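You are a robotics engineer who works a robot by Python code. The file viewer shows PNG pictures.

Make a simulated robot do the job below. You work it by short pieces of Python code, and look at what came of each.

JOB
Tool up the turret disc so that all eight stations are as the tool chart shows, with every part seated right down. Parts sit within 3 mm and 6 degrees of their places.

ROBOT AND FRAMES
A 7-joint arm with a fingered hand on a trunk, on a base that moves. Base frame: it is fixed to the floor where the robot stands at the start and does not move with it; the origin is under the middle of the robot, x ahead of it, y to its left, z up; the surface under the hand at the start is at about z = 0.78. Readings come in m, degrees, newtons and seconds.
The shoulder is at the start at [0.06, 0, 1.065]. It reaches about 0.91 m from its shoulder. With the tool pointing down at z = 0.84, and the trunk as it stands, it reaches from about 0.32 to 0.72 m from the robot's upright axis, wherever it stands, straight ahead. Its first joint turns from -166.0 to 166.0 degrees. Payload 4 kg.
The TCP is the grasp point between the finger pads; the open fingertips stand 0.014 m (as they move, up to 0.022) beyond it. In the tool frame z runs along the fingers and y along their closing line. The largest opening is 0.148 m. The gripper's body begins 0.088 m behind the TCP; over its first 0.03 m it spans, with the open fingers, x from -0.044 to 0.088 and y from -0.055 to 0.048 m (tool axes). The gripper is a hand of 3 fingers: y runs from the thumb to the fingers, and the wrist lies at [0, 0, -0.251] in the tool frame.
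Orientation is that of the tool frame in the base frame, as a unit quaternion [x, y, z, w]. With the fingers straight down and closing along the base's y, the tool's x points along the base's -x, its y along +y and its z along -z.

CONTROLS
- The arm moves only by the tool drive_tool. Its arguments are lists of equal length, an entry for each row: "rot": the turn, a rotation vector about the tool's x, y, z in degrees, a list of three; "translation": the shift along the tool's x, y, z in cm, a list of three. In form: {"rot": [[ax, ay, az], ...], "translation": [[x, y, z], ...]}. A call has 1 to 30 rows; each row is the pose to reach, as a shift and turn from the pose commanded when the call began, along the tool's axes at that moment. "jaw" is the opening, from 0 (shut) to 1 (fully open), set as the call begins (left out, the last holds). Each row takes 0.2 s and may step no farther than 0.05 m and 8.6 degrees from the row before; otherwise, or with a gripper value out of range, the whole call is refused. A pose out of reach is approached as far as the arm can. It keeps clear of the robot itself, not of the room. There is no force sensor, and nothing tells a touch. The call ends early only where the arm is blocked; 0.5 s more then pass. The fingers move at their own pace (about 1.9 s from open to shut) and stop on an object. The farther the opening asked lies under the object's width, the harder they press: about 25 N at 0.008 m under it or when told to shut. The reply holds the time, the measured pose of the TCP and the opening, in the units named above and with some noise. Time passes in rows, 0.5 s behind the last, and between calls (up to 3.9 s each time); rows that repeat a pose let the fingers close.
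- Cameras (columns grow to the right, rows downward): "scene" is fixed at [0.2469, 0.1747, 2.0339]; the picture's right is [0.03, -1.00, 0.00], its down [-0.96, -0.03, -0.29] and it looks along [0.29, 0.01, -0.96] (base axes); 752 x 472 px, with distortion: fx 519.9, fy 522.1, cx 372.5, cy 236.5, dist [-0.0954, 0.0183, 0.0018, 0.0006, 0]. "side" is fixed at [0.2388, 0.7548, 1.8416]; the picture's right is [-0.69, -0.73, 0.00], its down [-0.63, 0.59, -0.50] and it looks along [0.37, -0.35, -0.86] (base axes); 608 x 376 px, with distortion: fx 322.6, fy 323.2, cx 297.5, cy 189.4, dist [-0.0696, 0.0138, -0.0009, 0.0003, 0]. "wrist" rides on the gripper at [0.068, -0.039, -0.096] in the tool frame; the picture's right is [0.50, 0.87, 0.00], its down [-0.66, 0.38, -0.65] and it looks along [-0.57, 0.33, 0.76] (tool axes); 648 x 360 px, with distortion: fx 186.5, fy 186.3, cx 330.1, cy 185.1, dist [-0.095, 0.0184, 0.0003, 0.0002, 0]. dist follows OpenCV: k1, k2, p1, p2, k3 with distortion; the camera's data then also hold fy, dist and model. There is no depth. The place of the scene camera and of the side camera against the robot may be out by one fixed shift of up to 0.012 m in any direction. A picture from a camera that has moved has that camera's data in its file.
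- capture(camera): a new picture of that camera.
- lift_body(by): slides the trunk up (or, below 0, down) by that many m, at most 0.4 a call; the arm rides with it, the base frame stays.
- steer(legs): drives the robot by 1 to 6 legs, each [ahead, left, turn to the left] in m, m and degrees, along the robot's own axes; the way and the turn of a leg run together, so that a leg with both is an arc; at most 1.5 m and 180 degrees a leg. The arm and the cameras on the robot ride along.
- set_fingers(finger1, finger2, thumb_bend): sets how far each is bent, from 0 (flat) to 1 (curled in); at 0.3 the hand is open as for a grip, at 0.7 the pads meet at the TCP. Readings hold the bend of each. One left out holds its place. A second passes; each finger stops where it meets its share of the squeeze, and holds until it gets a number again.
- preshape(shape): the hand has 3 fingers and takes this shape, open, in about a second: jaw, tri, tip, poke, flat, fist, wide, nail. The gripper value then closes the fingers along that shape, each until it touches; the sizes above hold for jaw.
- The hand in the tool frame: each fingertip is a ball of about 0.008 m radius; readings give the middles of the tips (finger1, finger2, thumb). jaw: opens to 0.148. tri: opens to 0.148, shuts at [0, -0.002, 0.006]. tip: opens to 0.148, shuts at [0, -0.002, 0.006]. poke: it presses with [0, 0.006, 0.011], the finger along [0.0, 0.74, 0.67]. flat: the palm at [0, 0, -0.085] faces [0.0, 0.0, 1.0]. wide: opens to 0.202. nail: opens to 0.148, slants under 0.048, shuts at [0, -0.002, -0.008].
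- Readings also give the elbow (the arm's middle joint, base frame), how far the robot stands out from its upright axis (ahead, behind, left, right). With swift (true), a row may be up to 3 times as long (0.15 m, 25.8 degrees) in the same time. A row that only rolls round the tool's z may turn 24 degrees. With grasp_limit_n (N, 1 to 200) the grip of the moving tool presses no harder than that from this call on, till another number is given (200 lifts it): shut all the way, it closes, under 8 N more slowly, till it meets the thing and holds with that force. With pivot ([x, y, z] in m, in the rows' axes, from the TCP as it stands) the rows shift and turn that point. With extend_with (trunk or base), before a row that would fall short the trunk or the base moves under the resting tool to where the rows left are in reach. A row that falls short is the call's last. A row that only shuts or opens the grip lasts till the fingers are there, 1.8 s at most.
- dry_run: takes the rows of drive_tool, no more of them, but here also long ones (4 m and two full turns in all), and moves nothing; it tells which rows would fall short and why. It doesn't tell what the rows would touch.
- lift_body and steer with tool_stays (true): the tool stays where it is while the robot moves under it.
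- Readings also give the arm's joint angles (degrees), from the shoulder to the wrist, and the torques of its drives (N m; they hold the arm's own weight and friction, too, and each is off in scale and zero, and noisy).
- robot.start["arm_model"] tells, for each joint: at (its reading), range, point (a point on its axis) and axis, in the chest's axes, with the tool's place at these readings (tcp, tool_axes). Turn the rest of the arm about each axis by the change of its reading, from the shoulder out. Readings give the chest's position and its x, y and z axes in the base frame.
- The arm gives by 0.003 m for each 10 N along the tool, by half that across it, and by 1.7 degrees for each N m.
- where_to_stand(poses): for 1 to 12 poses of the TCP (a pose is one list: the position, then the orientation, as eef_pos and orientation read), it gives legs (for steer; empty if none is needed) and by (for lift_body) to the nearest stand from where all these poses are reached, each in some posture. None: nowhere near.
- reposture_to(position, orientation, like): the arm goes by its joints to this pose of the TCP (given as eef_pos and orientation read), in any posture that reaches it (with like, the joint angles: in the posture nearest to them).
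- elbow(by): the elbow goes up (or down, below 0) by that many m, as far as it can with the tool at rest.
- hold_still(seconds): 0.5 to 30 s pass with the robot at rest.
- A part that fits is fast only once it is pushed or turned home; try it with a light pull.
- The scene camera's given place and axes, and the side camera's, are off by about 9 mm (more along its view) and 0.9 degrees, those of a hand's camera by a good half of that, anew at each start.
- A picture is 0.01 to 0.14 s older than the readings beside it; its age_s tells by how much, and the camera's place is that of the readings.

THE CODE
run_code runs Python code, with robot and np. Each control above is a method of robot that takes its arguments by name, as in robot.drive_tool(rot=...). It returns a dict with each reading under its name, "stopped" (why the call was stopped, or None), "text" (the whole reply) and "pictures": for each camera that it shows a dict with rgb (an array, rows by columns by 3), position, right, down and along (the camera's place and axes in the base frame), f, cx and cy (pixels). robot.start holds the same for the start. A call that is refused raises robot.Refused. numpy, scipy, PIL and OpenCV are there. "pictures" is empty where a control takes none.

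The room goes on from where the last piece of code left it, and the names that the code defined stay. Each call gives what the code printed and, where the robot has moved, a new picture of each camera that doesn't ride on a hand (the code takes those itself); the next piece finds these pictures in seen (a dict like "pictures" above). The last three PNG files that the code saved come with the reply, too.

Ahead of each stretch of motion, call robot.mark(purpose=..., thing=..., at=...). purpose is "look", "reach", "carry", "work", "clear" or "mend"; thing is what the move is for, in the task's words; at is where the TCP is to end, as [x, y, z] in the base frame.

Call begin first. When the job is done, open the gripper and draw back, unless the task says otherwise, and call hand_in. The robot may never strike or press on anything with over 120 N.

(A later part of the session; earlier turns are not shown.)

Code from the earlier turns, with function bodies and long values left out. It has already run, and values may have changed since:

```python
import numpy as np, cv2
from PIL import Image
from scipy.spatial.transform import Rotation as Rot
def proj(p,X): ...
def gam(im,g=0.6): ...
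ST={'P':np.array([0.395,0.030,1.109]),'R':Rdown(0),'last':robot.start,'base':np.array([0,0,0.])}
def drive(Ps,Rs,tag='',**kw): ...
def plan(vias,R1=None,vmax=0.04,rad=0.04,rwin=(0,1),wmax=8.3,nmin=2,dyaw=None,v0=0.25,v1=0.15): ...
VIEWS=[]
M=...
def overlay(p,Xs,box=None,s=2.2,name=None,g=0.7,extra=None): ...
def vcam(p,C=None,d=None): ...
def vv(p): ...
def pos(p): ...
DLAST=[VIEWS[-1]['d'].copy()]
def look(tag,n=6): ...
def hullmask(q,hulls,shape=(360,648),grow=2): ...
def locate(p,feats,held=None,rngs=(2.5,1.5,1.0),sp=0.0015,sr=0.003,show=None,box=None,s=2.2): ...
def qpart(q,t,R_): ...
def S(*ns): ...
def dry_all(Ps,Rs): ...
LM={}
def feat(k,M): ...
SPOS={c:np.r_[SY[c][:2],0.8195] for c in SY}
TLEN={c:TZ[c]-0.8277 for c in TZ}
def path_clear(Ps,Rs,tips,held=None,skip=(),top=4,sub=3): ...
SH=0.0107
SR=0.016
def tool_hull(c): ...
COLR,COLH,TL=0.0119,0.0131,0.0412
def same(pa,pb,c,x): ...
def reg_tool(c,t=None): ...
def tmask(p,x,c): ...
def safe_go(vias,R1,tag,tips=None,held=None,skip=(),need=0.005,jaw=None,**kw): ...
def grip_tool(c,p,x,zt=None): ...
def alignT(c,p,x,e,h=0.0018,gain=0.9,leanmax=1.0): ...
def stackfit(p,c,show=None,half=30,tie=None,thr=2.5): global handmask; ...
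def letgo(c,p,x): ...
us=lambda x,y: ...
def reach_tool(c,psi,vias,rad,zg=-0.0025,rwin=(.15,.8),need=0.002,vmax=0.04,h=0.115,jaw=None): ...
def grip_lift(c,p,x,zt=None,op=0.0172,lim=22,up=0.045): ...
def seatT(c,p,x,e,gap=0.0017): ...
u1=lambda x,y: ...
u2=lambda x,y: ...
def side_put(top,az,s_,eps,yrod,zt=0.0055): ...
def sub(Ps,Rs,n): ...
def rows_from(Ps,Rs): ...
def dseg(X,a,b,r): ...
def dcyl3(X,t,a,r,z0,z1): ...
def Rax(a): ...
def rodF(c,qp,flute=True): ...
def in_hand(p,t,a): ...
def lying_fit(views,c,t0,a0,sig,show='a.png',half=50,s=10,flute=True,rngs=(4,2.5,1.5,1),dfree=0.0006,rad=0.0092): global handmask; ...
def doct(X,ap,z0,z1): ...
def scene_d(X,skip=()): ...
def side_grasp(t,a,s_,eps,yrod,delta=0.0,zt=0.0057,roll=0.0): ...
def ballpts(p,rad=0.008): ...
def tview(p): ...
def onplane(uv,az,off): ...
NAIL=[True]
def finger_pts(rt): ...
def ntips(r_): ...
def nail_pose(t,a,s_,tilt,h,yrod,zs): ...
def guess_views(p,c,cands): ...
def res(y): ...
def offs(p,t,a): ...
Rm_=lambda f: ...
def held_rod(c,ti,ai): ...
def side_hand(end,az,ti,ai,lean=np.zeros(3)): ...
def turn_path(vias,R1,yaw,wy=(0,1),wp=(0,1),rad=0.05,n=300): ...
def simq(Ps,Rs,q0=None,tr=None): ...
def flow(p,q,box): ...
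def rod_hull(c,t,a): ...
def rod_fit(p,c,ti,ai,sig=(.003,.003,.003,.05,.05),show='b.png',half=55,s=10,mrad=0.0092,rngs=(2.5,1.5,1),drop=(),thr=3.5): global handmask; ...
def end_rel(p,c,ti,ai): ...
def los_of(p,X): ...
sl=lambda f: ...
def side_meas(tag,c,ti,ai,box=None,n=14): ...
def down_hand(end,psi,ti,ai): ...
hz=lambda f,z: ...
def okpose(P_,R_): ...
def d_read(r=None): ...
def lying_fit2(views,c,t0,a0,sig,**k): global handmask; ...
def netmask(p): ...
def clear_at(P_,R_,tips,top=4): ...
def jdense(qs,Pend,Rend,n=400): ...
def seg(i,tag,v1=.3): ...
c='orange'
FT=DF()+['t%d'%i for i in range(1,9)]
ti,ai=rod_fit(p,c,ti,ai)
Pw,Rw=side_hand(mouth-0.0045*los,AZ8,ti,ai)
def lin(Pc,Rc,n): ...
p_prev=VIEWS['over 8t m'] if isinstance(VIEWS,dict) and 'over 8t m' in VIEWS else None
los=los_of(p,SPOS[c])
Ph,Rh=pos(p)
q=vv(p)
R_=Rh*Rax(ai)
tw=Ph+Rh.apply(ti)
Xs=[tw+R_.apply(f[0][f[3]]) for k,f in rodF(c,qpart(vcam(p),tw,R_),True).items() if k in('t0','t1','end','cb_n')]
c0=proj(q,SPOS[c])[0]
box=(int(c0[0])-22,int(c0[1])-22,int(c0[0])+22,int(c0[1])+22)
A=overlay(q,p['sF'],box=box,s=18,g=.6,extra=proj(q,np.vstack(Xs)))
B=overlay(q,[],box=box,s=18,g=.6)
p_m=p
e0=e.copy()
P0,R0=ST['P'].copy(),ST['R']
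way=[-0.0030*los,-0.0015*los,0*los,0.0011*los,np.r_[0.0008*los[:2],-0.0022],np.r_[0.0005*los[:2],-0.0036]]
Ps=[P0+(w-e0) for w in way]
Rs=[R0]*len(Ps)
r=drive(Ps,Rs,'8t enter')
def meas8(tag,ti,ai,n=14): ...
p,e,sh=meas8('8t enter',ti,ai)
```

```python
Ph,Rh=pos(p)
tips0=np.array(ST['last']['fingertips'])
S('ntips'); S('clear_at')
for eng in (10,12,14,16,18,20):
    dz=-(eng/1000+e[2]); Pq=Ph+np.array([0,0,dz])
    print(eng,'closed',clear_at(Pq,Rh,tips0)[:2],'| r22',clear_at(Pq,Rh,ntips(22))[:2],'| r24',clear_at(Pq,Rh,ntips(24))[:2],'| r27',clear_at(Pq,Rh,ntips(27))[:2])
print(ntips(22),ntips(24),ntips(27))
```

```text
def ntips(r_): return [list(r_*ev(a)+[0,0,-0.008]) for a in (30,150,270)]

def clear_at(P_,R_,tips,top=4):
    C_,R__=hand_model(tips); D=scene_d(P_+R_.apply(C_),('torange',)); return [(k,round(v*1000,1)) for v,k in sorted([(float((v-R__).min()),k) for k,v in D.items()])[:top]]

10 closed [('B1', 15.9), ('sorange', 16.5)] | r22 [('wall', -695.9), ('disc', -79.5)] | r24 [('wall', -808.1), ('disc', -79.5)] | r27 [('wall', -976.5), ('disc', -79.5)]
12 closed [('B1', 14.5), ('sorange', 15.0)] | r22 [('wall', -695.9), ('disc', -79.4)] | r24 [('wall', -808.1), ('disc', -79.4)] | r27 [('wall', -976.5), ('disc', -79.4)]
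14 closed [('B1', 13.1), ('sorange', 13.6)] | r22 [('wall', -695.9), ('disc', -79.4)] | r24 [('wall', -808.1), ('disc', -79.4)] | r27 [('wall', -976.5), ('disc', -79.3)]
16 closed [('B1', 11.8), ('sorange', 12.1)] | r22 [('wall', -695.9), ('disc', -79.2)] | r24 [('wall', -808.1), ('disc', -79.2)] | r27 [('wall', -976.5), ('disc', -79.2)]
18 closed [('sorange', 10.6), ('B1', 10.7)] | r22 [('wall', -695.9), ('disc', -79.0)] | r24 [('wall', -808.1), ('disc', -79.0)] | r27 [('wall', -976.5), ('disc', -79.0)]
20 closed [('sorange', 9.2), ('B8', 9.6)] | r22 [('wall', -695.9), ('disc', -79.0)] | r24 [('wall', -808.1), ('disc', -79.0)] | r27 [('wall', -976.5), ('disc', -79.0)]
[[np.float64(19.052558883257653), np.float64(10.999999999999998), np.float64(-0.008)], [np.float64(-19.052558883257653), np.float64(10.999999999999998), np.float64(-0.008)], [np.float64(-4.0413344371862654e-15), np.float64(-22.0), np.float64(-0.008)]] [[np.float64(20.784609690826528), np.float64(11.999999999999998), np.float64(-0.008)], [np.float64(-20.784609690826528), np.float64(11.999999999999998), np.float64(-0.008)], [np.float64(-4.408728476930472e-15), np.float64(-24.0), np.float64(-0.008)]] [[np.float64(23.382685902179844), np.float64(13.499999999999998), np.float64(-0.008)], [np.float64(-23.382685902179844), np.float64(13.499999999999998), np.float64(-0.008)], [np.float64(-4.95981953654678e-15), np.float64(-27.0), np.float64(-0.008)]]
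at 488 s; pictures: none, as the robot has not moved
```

```python
for eng in (10,12,14,16,18):
    dz=-(eng/1000+e[2]); Pq=Ph+np.array([0,0,dz])
    print(eng,'| r22',clear_at(Pq,Rh,ntips(.022))[:2],'| r24',clear_at(Pq,Rh,ntips(.024))[:2],'| r27',clear_at(Pq,Rh,ntips(.027))[:2],'| r30',clear_at(Pq,Rh,ntips(.030))[:2])
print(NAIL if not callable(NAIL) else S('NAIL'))
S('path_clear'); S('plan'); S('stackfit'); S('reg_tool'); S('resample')
```

```text
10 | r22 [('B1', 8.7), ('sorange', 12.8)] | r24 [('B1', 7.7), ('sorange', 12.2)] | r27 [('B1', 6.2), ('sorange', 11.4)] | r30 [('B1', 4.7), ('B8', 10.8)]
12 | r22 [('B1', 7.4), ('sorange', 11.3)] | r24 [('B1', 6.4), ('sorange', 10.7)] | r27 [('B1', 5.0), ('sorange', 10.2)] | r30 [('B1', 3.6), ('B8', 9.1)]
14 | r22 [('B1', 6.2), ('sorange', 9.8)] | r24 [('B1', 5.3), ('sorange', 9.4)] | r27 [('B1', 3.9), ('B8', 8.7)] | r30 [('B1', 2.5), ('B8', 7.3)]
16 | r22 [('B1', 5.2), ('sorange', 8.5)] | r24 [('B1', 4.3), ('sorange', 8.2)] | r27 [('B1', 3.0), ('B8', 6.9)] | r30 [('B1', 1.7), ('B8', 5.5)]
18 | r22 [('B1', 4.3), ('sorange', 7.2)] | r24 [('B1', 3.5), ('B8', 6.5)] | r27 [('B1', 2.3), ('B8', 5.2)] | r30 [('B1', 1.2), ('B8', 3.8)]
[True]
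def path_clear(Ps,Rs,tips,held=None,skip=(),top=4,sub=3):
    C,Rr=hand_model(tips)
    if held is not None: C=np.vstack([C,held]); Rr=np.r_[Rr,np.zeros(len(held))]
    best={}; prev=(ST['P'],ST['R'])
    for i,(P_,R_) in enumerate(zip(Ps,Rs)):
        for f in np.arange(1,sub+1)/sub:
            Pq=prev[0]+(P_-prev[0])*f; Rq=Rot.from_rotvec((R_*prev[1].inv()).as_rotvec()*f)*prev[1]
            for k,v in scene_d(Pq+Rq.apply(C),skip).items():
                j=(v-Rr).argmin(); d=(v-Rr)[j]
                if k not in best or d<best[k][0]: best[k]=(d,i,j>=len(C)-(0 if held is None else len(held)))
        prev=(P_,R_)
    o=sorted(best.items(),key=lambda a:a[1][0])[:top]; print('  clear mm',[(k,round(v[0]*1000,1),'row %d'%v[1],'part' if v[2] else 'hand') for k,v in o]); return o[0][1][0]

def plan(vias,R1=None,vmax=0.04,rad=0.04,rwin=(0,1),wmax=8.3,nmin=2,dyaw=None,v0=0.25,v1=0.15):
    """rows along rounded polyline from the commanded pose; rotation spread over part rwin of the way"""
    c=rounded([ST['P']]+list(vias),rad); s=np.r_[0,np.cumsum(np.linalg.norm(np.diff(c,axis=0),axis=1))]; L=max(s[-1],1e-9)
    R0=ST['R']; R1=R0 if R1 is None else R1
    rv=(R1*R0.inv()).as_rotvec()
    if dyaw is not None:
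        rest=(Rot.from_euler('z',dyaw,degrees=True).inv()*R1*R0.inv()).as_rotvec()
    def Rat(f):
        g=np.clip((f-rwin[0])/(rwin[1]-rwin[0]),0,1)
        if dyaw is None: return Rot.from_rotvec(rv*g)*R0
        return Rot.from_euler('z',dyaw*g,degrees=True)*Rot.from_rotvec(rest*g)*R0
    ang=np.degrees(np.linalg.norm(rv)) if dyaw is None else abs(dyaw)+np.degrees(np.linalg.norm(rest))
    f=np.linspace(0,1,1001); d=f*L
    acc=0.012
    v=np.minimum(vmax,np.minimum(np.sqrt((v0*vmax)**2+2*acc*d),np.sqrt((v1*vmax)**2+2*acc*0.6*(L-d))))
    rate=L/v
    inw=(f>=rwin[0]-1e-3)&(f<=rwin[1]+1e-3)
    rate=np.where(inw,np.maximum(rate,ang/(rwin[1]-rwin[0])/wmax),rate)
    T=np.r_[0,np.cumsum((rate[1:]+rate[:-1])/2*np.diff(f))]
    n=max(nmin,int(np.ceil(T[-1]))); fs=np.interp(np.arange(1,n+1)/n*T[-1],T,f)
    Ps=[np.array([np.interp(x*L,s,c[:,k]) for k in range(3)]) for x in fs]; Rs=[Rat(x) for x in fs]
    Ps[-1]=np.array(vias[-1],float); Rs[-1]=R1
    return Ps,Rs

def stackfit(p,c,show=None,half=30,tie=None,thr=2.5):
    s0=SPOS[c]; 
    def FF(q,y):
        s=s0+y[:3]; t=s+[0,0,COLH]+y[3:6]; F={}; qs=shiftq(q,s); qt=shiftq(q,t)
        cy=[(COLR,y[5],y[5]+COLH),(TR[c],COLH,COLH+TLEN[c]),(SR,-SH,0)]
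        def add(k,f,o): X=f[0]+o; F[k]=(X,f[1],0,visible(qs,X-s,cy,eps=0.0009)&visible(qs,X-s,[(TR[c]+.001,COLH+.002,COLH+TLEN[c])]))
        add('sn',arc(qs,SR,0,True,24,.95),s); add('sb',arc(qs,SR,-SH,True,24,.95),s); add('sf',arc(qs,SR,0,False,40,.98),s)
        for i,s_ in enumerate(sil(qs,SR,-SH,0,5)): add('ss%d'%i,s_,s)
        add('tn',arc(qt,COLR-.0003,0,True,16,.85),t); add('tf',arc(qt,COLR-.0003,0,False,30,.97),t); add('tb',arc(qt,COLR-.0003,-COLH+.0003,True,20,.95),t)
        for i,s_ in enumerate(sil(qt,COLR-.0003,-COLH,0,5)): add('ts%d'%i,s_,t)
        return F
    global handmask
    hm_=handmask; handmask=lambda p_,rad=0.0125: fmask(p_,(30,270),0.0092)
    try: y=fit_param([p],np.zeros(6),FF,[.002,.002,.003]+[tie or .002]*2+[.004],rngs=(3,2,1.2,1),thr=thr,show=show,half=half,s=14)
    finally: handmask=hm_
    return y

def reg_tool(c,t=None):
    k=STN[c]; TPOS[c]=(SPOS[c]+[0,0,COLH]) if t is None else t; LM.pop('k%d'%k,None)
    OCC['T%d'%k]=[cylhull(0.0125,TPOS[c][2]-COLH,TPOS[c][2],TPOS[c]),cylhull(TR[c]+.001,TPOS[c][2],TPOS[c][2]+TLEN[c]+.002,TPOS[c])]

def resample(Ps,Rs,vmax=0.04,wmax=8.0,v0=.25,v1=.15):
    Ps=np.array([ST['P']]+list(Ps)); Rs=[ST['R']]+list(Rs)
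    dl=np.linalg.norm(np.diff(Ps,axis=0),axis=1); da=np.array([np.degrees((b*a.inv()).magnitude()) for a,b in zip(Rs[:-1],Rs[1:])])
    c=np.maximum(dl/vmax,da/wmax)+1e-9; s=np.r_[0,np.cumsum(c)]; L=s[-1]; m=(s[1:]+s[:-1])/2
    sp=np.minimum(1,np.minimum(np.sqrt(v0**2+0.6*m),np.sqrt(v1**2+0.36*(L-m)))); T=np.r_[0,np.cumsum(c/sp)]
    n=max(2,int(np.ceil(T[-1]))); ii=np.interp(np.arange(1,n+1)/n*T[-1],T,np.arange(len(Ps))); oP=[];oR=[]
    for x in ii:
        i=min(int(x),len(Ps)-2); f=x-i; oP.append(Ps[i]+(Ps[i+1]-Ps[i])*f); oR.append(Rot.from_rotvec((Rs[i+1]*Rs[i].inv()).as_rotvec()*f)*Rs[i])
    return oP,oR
at 488 s; pictures: none, as the robot has not moved
```

```python
P0,R0=ST['P'].copy(),ST['R']
dz=-(0.013+e[2])
Ps=[P0+np.array([0.0004*min(1,2*f),-0.0005*min(1,2*f),dz*f]) for f in (0.2,0.45,0.7,0.9,1.0)]; Rs=[R0]*5
r=drive(Ps,Rs,'8t down'); print(r['fingertips'])
p,e,sh=meas8('8t down',ti,ai)
```

```text
8t down t 489.1 pos [0.5488 0.2766 0.9414] err mm [ 1.7 -3.3 -1.3] deg [-0.05  0.29 -0.53] open 0.0107 stopped None
   q [-73.2, 70.0, 28.1, 97.7, 46.8, -102.4, 62.7] tq [0.78, -19.6, 2.68, -2.87, -0.68, -1.27, 0.11] trunk [-0.56, 0.03]
[[0.0063, 0.0059, -0.0076], [-0.0048, 0.0062, -0.009], [-0.0003, -0.0202, -0.0094]]
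 hand off mm [ 0.96 -3.55 -0.18] deg [-0.13  0.22 -0.9 ] n 160 med 0.12 sd [0.23 0.16 0.27] [0.04 0.09 0.03]
 collar flow (array([0.09, 0.03]), 0.982)  tip flow (array([0.37, 0.18]), 0.897)
 local sleeve shift [ 0.84 -0.23] {'near': (11, -0.26), 'bot': (24, 0.05)}
 end-bore [ -0.44  -0.29 -13.55] toward cam 0.40 side 0.34 lean deg [ 0.27 -0.14] los [ 0.589 -0.075 -0.805]
at 489 s; pictures: scene, side, a.png
```

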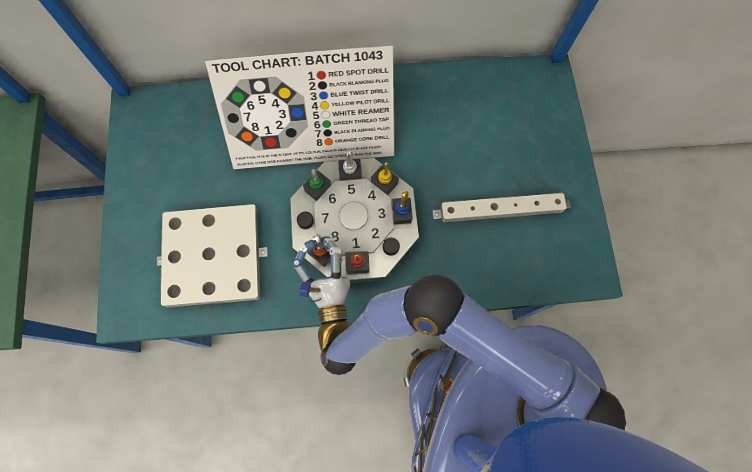

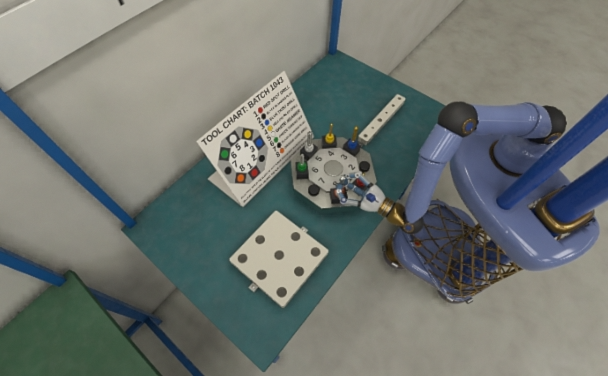

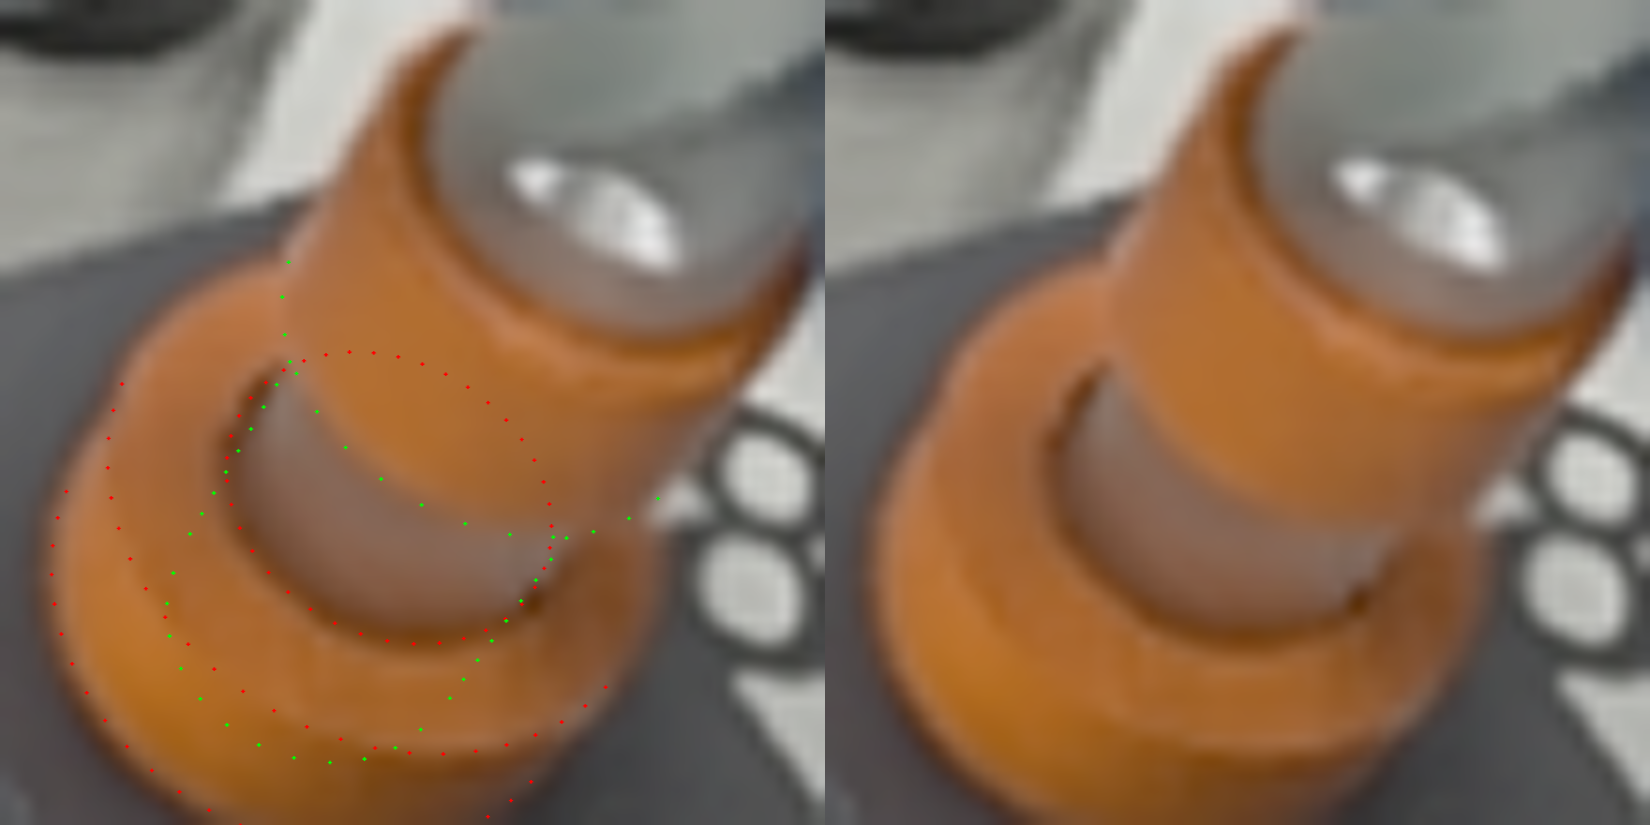

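```python
Ph,Rh=pos(p)
print(clear_at(Ph,Rh,ntips(.028)))
robot.mark(purpose='clear',thing='orange core drill',at=[float(x) for x in Ph+np.array([-0.06,0,0.12])])
r=drive([ST['P'].copy()],[ST['R']],'8t open',jaw=0.0385/0.148); print(r['fingertips'])
reg_tool('orange'); FT=[k for k in FT if k!='k8']
p=look('8t open',16)
locate(p,FT,rngs=(2.5,1.5,1),sp=0.002,sr=0.004)
y=stackfit(p,'orange',show='b.png',tie=.0003)
Image.fromarray(gam(p['rgb'],.6)).resize((1296,720)).save('a.png')
```

```text
[('B1', 2.3), ('B8', 8.8), ('sorange', 10.3), ('sred', 11.2)]
8t open t 490.2 pos [0.5488 0.2768 0.9416] err mm [ 1.7 -3.1 -1.1] deg [ 0.03  0.3  -0.77] open 0.0377 stopped None
   q [-73.2, 70.0, 28.2, 97.6, 46.8, -102.3, 62.6] tq [0.17, -18.02, 2.4, -2.79, -0.58, -1.0, 0.05] trunk [-0.56, 0.03]
[[0.0242, 0.0142, -0.008], [-0.0237, 0.0142, -0.0074], [0.0001, -0.027, -0.0081]]
 hand off mm [ 1.25 -3.43 -0.35] deg [-0.05  0.25 -0.88] n 182 med 0.14 sd [0.2  0.15 0.19] [0.03 0.08 0.03]
 y [ 0.1  -0.25  1.1  -0.07  0.18 -0.13] 
 sd [0.31 0.07 0.47 0.28 0.12 0.42] med 0.11
  {(0, 'sn'): (16, -0.13), (0, 'sb'): (24, 0.11), (0, 'sf'): (17, 0.03), (0, 'ss0'): (5, 0.13), (0, 'ss1'): (5, 0.0), (0, 'tn'): (13, 0.05), (0, 'tf'): (7, -0.07), (0, 'tb'): (19, -0.08), (0, 'ts0'): (4, 0.63), (0, 'ts1'): (3, -0.61)}
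at 490 s; pictures: scene, side, b.png, a.png
```

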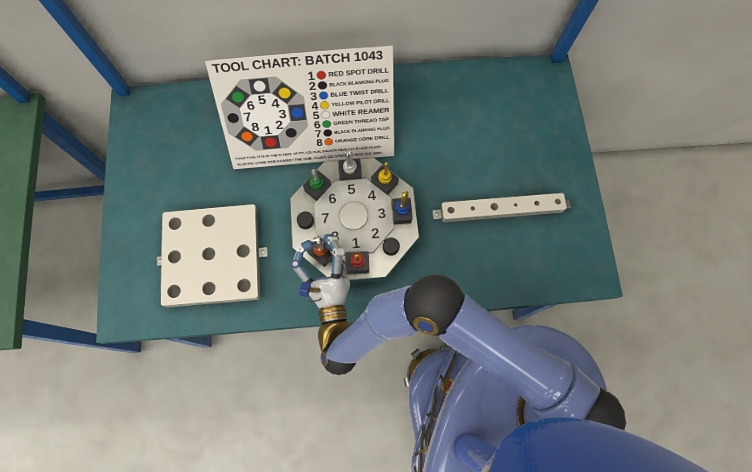

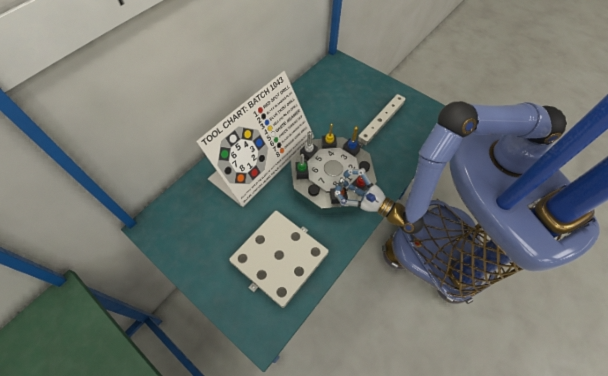

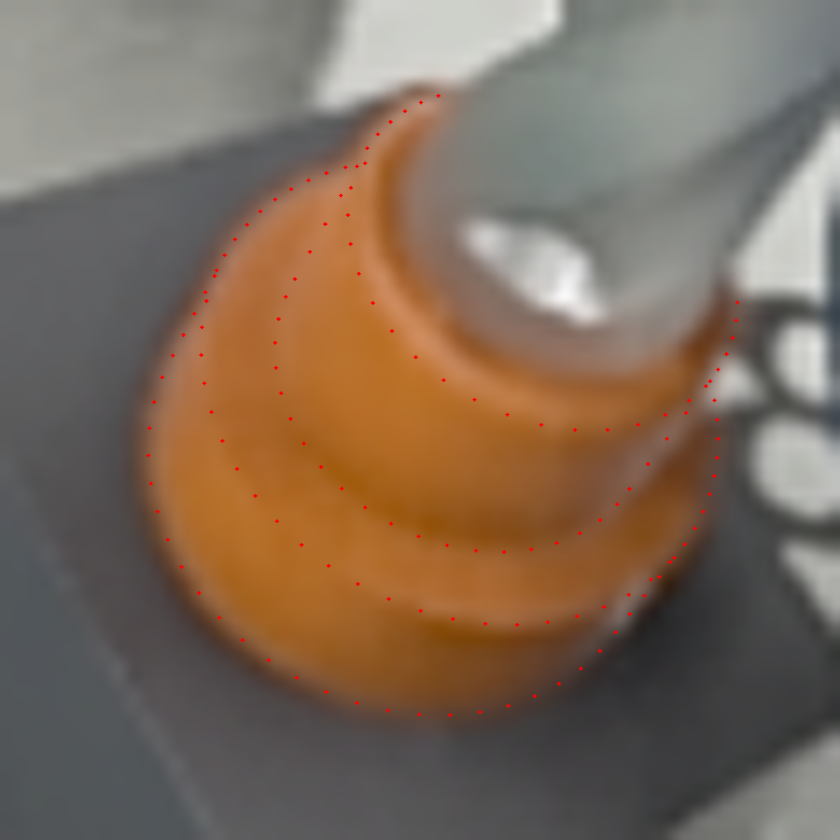

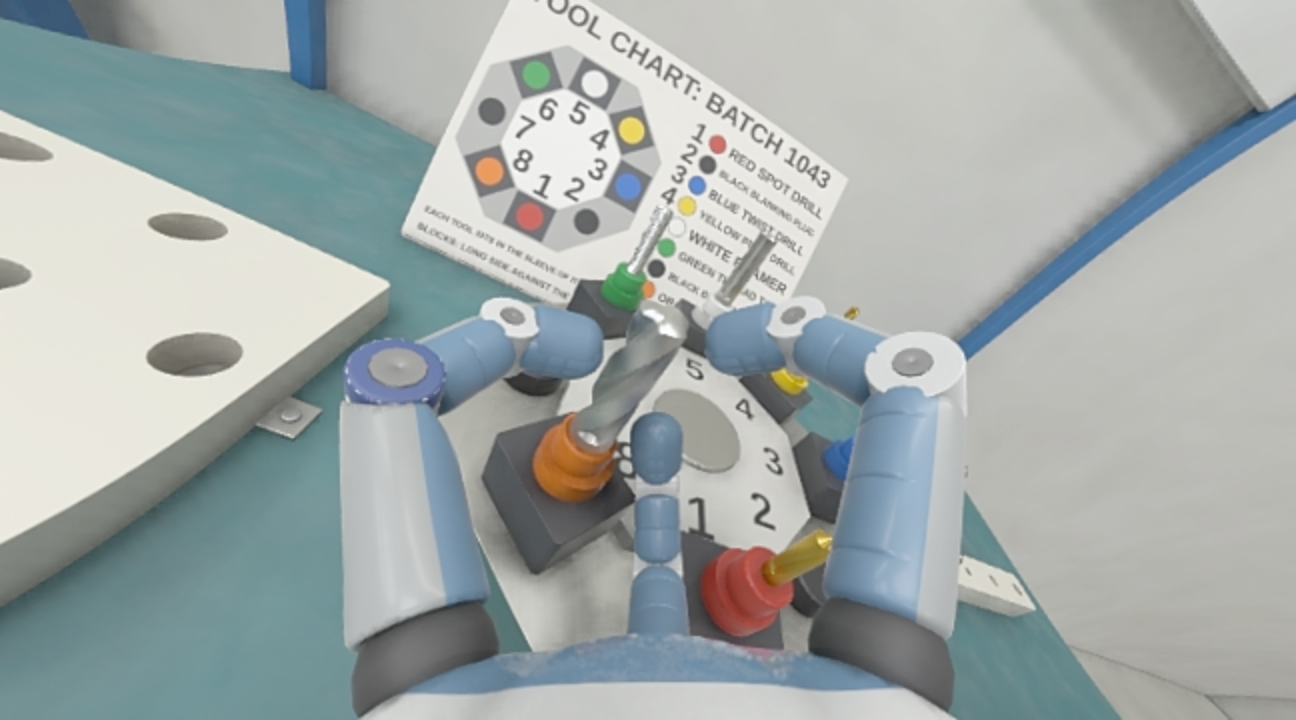

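```python
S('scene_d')
tips1=np.array(r['fingertips'])
P0,R0=ST['P'].copy(),ST['R']; zt=R0.apply([0,0,1.]); zt[2]=0; zt/=np.linalg.norm(zt); up=np.array([0,0,1.])
d=p['d']
def chk(Ps,Rs,tips,**k):
    P_,R_=ST['P'],ST['R']
    try:
        Rd=Rot.from_rotvec(d[3:]); ST['P']=P_+d[:3]; ST['R']=Rd*R_
        return path_clear([x+d[:3] for x in Ps],[Rd*x for x in Rs],tips,**k)
    finally: ST['P'],ST['R']=P_,R_
for b,u in ((.02,.010),(.015,.015),(.01,.02),(.005,.03)):
    Ps,Rs=plan([P0-b*zt+u*up,P0-.03*zt+.075*up],vmax=.025,rad=.012,v1=.9)
    print(b,u,len(Ps)); chk(Ps,Rs,tips1,top=5)
```

```text
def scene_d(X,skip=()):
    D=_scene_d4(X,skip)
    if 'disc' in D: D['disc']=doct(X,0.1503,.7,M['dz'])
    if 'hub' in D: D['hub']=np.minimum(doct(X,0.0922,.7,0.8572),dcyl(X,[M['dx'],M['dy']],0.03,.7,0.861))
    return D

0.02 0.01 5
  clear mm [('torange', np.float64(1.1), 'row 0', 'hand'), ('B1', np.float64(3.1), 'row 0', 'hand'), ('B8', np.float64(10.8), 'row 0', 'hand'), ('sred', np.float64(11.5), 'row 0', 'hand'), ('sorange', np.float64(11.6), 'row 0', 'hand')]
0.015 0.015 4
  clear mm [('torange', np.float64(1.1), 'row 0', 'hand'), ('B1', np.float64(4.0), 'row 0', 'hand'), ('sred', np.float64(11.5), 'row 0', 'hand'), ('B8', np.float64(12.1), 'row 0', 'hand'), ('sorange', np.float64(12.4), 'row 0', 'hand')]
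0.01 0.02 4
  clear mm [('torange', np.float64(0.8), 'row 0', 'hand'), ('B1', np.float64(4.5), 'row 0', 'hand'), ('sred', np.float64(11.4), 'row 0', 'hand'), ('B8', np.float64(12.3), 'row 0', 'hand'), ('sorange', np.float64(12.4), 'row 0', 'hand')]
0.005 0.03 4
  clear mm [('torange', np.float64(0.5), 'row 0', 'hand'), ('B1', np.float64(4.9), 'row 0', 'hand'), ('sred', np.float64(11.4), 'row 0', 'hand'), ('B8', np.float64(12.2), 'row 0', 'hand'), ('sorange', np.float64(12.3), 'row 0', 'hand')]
at 490 s; pictures: none, as the robot has not moved
```

```python
yt=R0.apply([0,1.,0])
for lat in (-.002,-.001,0,.001,.002):
    Ps,Rs=plan([P0-.018*zt+.014*up+lat*yt,P0-.03*zt+.07*up+lat*yt],vmax=.015,rad=.01,v1=.9)
    print(lat,len(Ps)); chk(Ps,Rs,tips1,top=2,sub=6)
Ph,Rh=pos(p); print('drill axis in hand',np.round(Rh.inv().apply(np.r_[SPOS[c][:2],Ph[2]]-Ph)*1000,1))
Pend=P0-.11*zt+.16*up
Ps,Rs=plan([P0-.018*zt+.014*up-.0007*yt,P0-.032*zt+.075*up-.0007*yt,Pend],vmax=.03,rad=.012,v0=.15)
print(len(Ps),np.round((np.array(Ps)-P0)*1000)); chk(Ps,Rs,tips1,sub=6); print(dry_all(Ps,Rs)[:300])
```

```text
-0.002 6
  clear mm [('torange', np.float64(0.8), 'row 0', 'hand'), ('B1', np.float64(3.1), 'row 0', 'hand')]
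-0.001 6
  clear mm [('torange', np.float64(0.7), 'row 0', 'hand'), ('B1', np.float64(3.0), 'row 0', 'hand')]
0 6
  clear mm [('torange', np.float64(0.7), 'row 0', 'hand'), ('B1', np.float64(3.0), 'row 0', 'hand')]
0.001 6
  clear mm [('torange', np.float64(0.6), 'row 0', 'hand'), ('B1', np.float64(2.9), 'row 0', 'hand')]
0.002 6
  clear mm [('torange', np.float64(0.5), 'row 0', 'hand'), ('B1', np.float64(2.8), 'row 0', 'hand')]
drill axis in hand [-0.  -8.1 -4.1]
10 [[  -7.   -1.    6.]
 [ -18.   -3.   20.]
 [ -25.   -5.   46.]
 [ -32.   -6.   72.]
 [ -48.  -10.   93.]
 [ -66.  -14.  113.]
 [ -82.  -17.  131.]
 [ -94.  -20.  145.]
 [-103.  -22.  155.]
 [-108.  -23.  160.]]
  clear mm [('torange', np.float64(0.7), 'row 0', 'hand'), ('B1', np.float64(3.0), 'row 0', 'hand'), ('B8', np.float64(9.9), 'row 0', 'hand'), ('sorange', np.float64(10.8), 'row 0', 'hand')]
every row is in reach
at 490 s; pictures: scene, side
```

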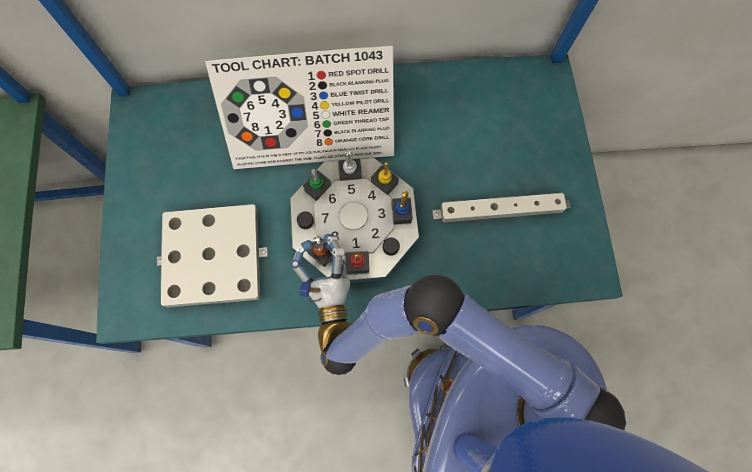

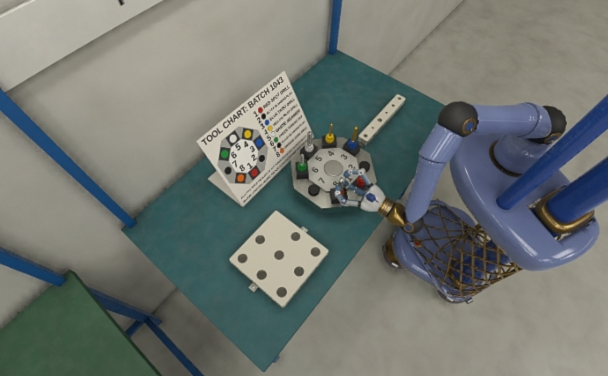

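```python
Pend=P0-.10*zt+.19*up
Ps,Rs=plan([P0-.018*zt+.014*up-.0015*yt,P0-.034*zt+.085*up-.0015*yt,Pend],vmax=.03,rad=.012,v0=.15)
k=[i for i,x in enumerate(Ps) if x[2]-P0[2]>0.095][0]+1
print(len(Ps),k,np.round((np.array(Ps)-P0)*1000)[k-1]); chk(Ps[:k],Rs[:k],tips1,sub=6)
wide=np.array([[0.071,0.041,0.006],[-0.071,0.041,0.006],[0,-0.082,0.006]])
try:
    ST['P']=Ps[k-1]; cw=chk(Ps[k:],Rs[k:],wide)
finally: ST['P']=P0
t=dry_all(Ps,Rs); print(t[:200])
assert t.startswith('every') and cw>0.02
robot.mark(purpose='clear',thing='orange core drill',at=[float(x) for x in Pend])
r=drive(Ps[:k],Rs[:k],'8t out')
assert r['stopped'] is None
r=drive(Ps[k:],Rs[k:],'clear',jaw=1.0); print(r['fingertips'],r['opening'])
p=look('final',16)
Image.fromarray(gam(p['rgb'],.7)).resize((1620,900),Image.LANCZOS).save('a.png')
```

```text
10 5 [-46.  -9. 105.]
  clear mm [('torange', np.float64(0.8), 'row 0', 'hand'), ('B1', np.float64(3.1), 'row 0', 'hand'), ('B8', np.float64(10.0), 'row 0', 'hand'), ('sorange', np.float64(10.9), 'row 0', 'hand')]
  clear mm [('tred', np.float64(48.2), 'row 0', 'hand'), ('torange', np.float64(48.8), 'row 0', 'hand'), ('sred', np.float64(88.6), 'row 0', 'hand'), ('sorange', np.float64(97.7), 'row 0', 'hand')]
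every row is in reach
8t out t 491.7 pos [0.5034 0.2695 1.0481] err mm [ 2.2 -1.7  0.2] deg [-0.07  0.45 -0.69] open 0.0378 stopped None
   q [-78.5, 52.4, 28.4, 108.6, 59.1, -100.7, 60.7] tq [-0.02, -16.55, 1.85, -3.19, -0.53, -1.06, 0.05] trunk [-0.56, 0.03]
clear t 493.1 pos [0.4511 0.2577 1.1333] err mm [ 1.7 -1.1  0.6] deg [-0.07  0.45 -0.69] open 0.1398 stopped None
   q [-79.9, 39.7, 35.0, 114.0, 67.6, -102.3, 54.4] tq [-0.04, -14.5, 2.01, -3.47, -0.67, -0.98, 0.12] trunk [-0.56, 0.03]
[[0.0709, 0.0411, 0.0055], [-0.0713, 0.0415, 0.0062], [-0.0005, -0.0789, 0.0052]] 0.1398
at 493 s; pictures: scene, side, a.png
```

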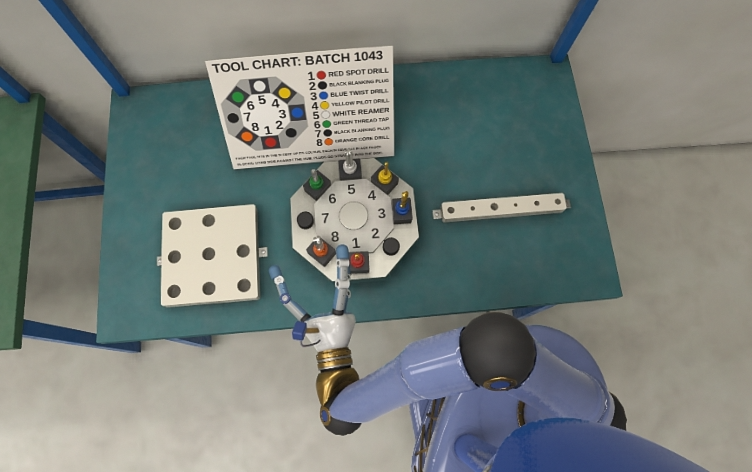

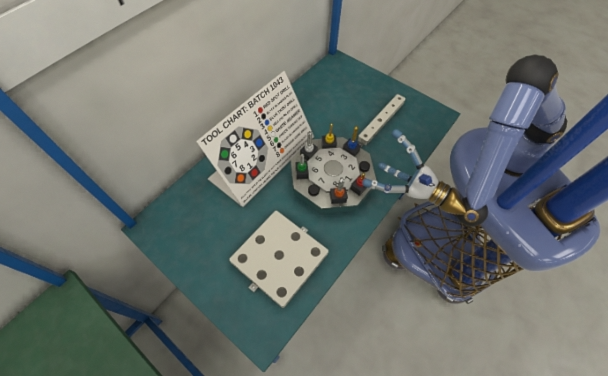

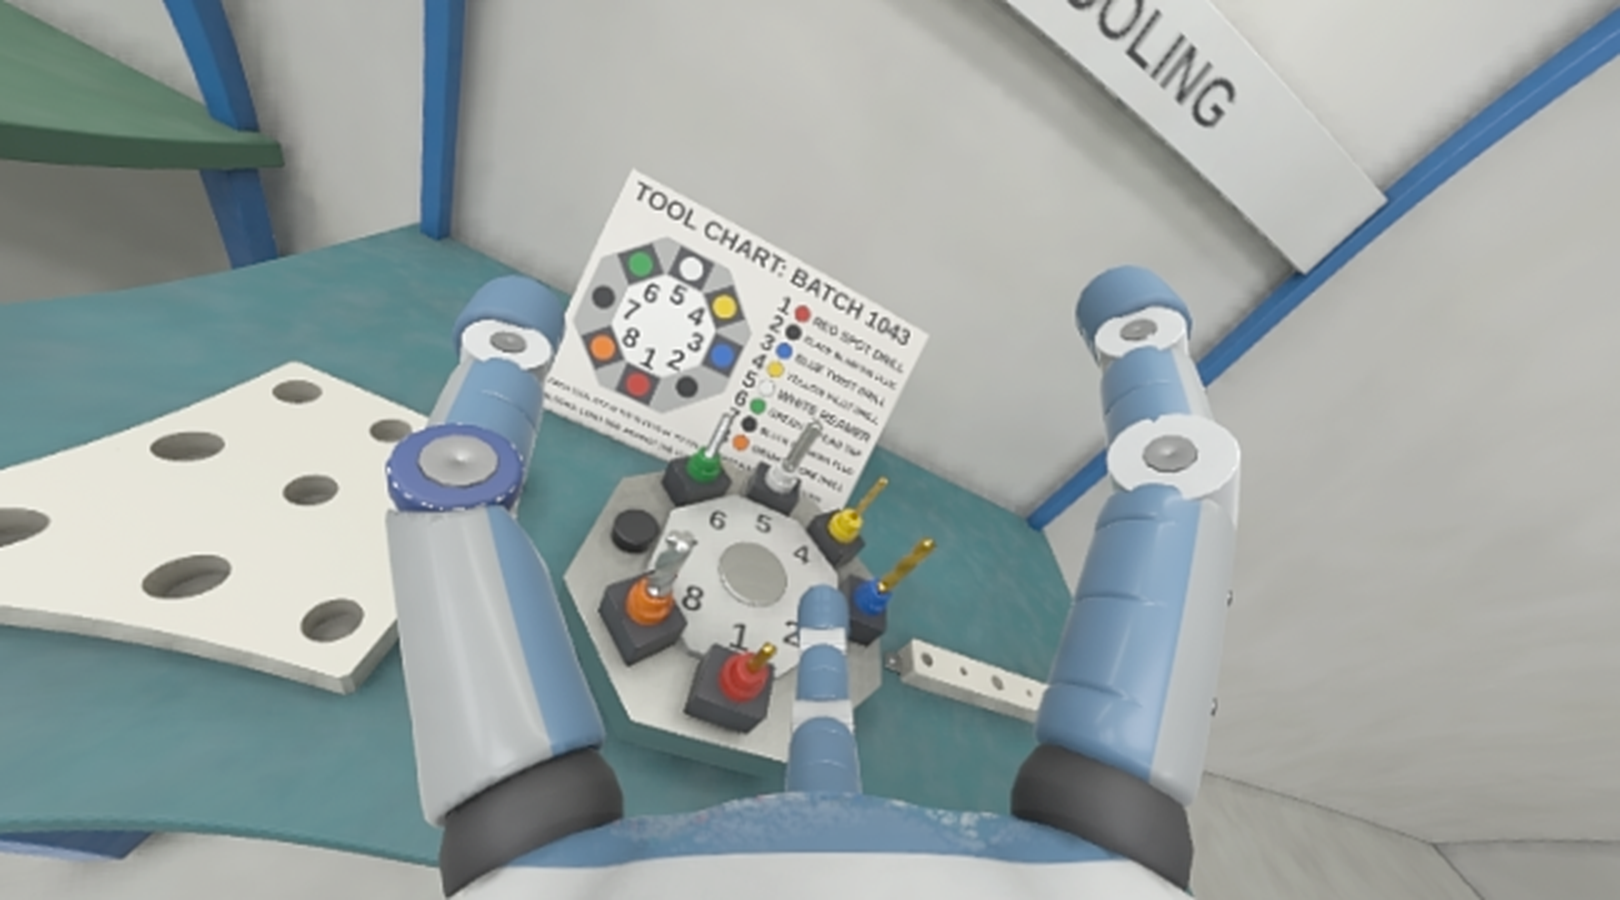

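```python
DLAST[0]=d_read(); p['d']=d_read()
locate(p,[k for k in FT if k in LM or k.startswith('t') or k in('oct','hub')],rngs=(3,2,1.2,1),sp=.003,sr=.005)
q=vv(p); Xs=[]
def ring(cn,r_,n=20): a=np.linspace(0,2*np.pi,n,endpoint=False); return cn+np.c_[r_*np.cos(a),r_*np.sin(a),0*a]
for cc in SPOS:
    s=SPOS[cc]; Xs+= [ring(s+[0,0,-SH],SR),ring(s+[0,0,COLH],COLR,14),np.array([s+[0,0,COLH+TLEN[cc]]])]
overlay(q,Xs+[feat(k,M)[0] for k in FT if k.endswith('r')],box=(215,155,385,305),s=7,g=.7,name='a.png')
sc=np.mean([robot.capture(camera='scene')['pictures']['scene']['rgb'].astype(float) for _ in range(8)],0).astype(np.uint8)
s0=robot.start['pictures']['scene']['rgb']
box=(140,35,600,320)
Image.fromarray(np.vstack([np.array(Image.fromarray(x).crop(box).resize((1150,712),Image.LANCZOS)) for x in (s0,sc)])).save('b.png')
Image.fromarray(sc).crop((200,40,440,290)).resize((1200,1250),Image.LANCZOS).save('c.png')
```

```text
hand off mm [ 0.17 -2.93  0.31] deg [-0.01  0.35 -0.79] n 427 med 0.09 sd [0.39 0.31 0.28] [0.04 0.07 0.03]
at 493 s; pictures: a.png, b.png, c.png
```

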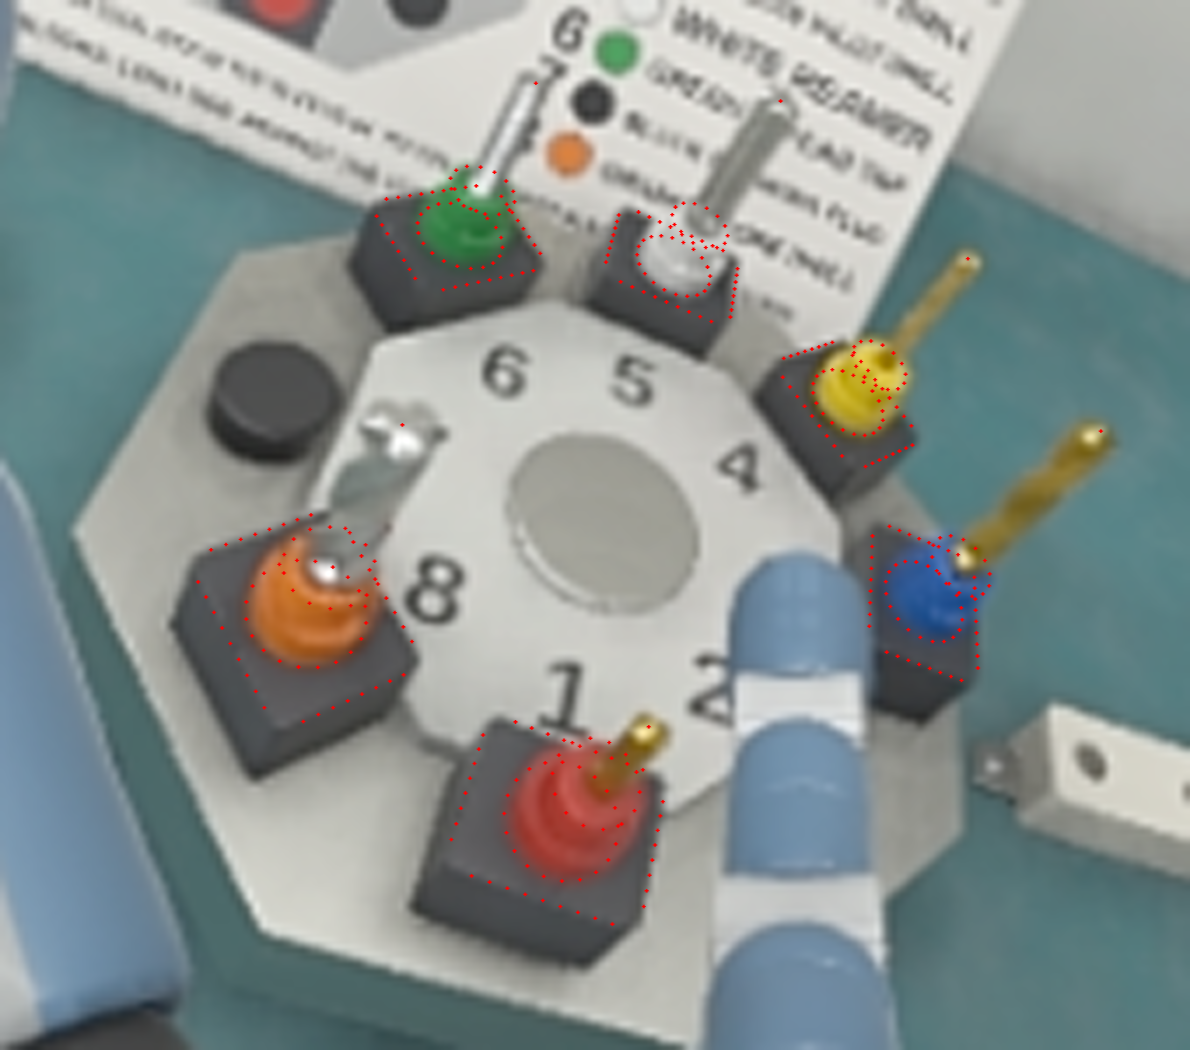

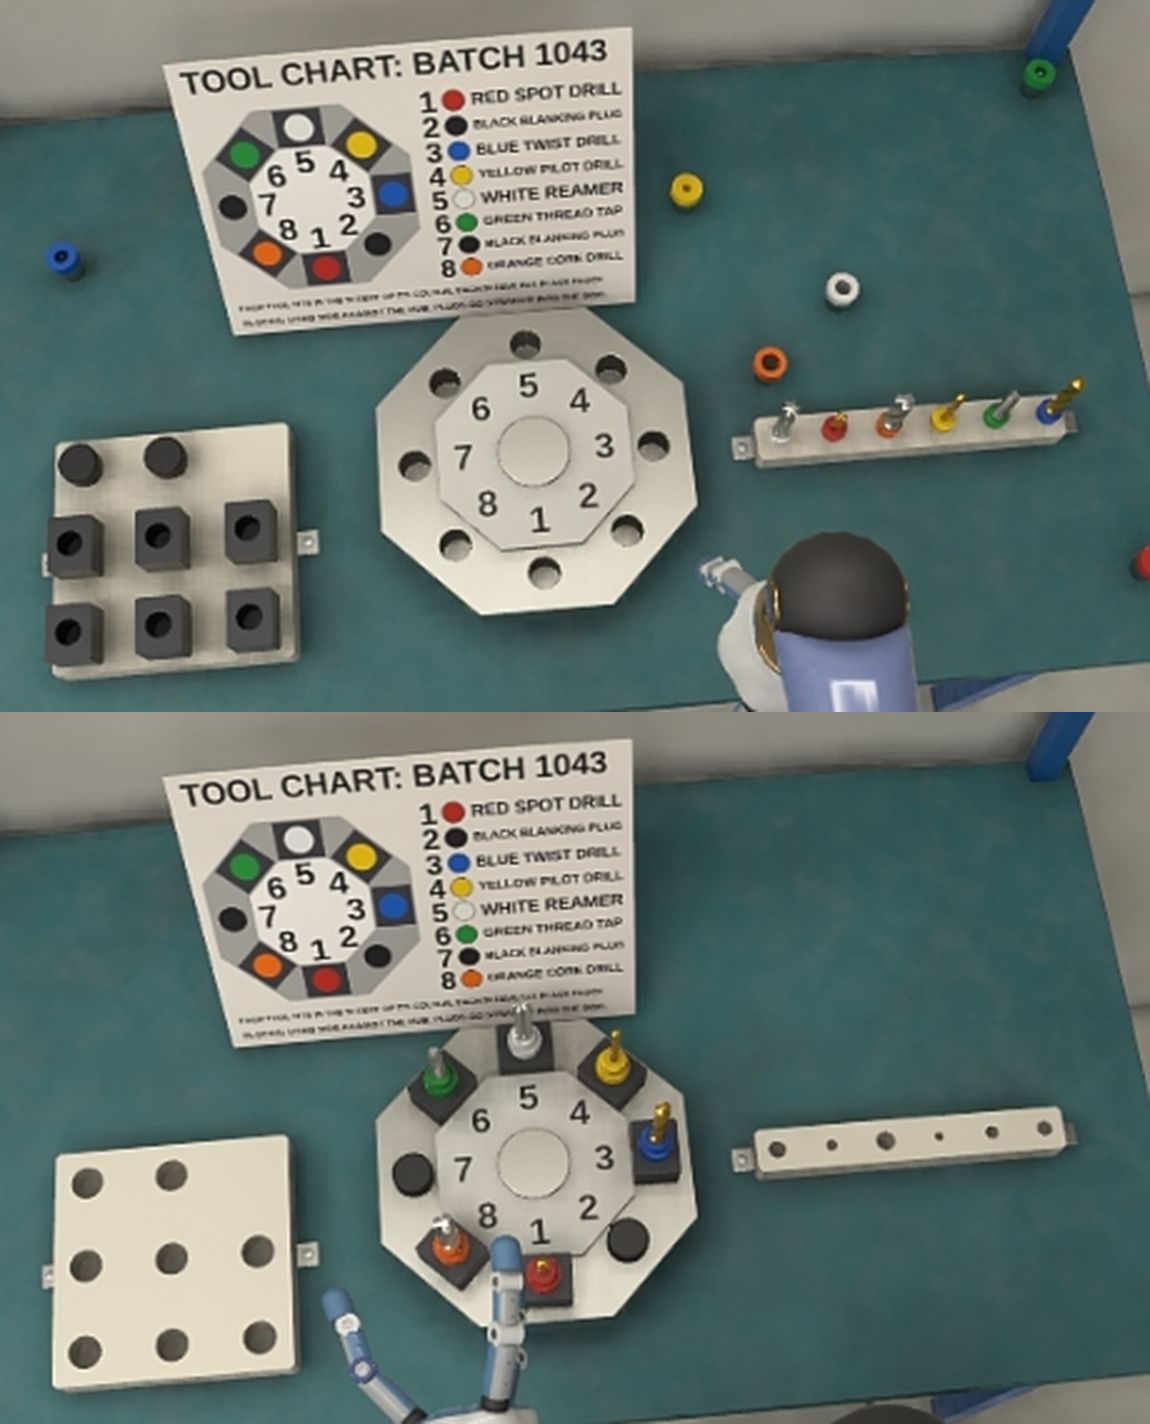

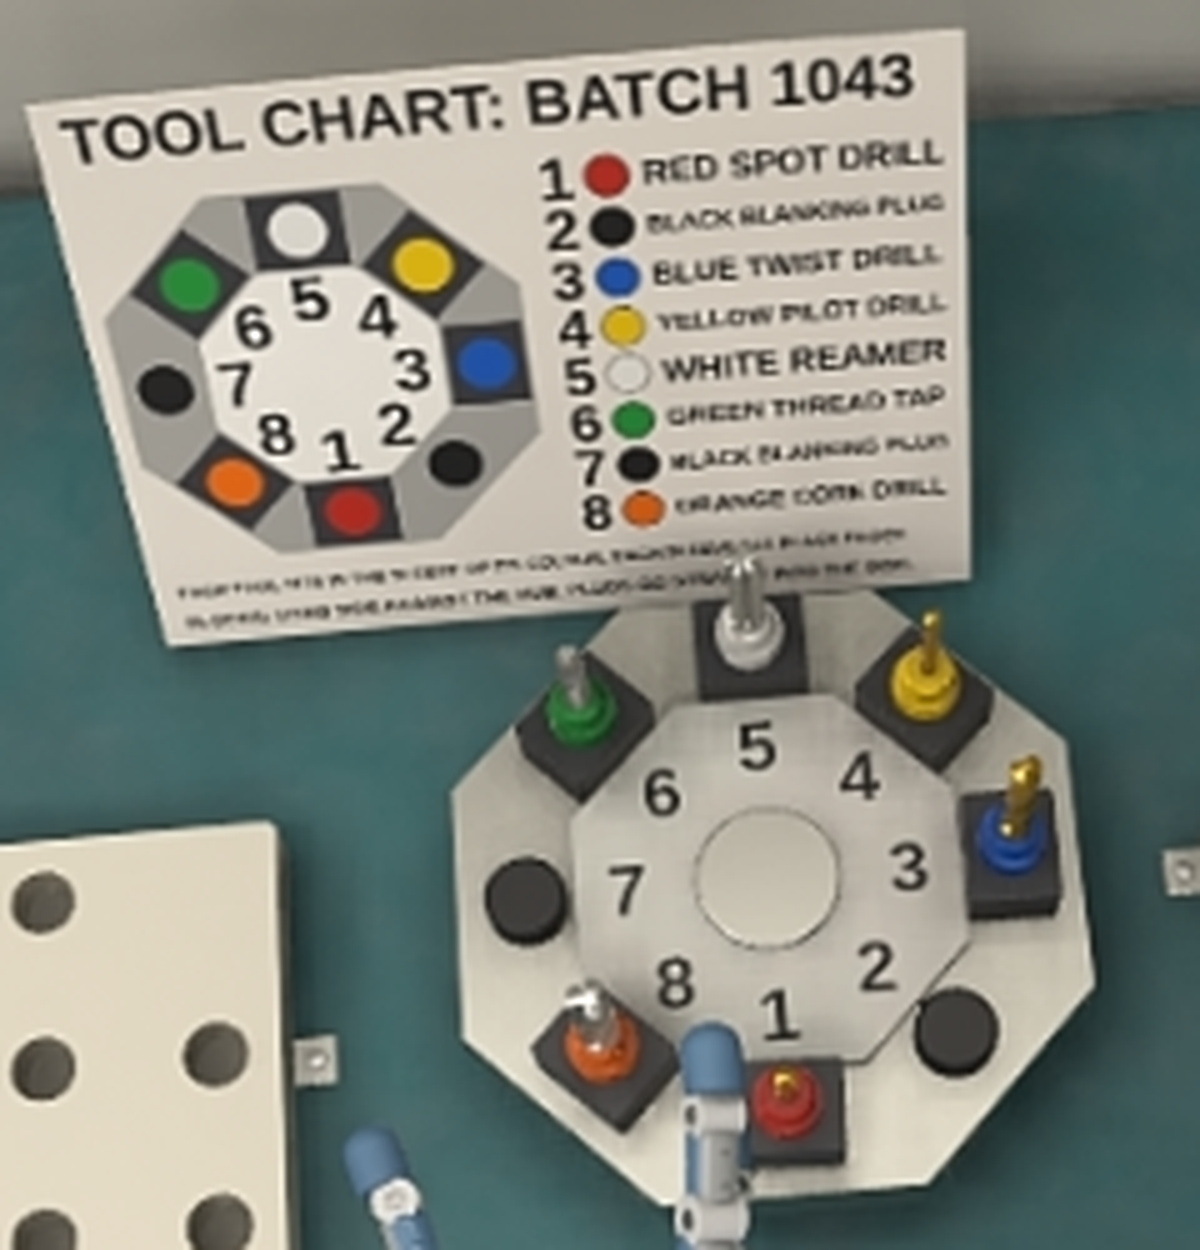

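Request:
hand_in()

```text
Handed in.
```

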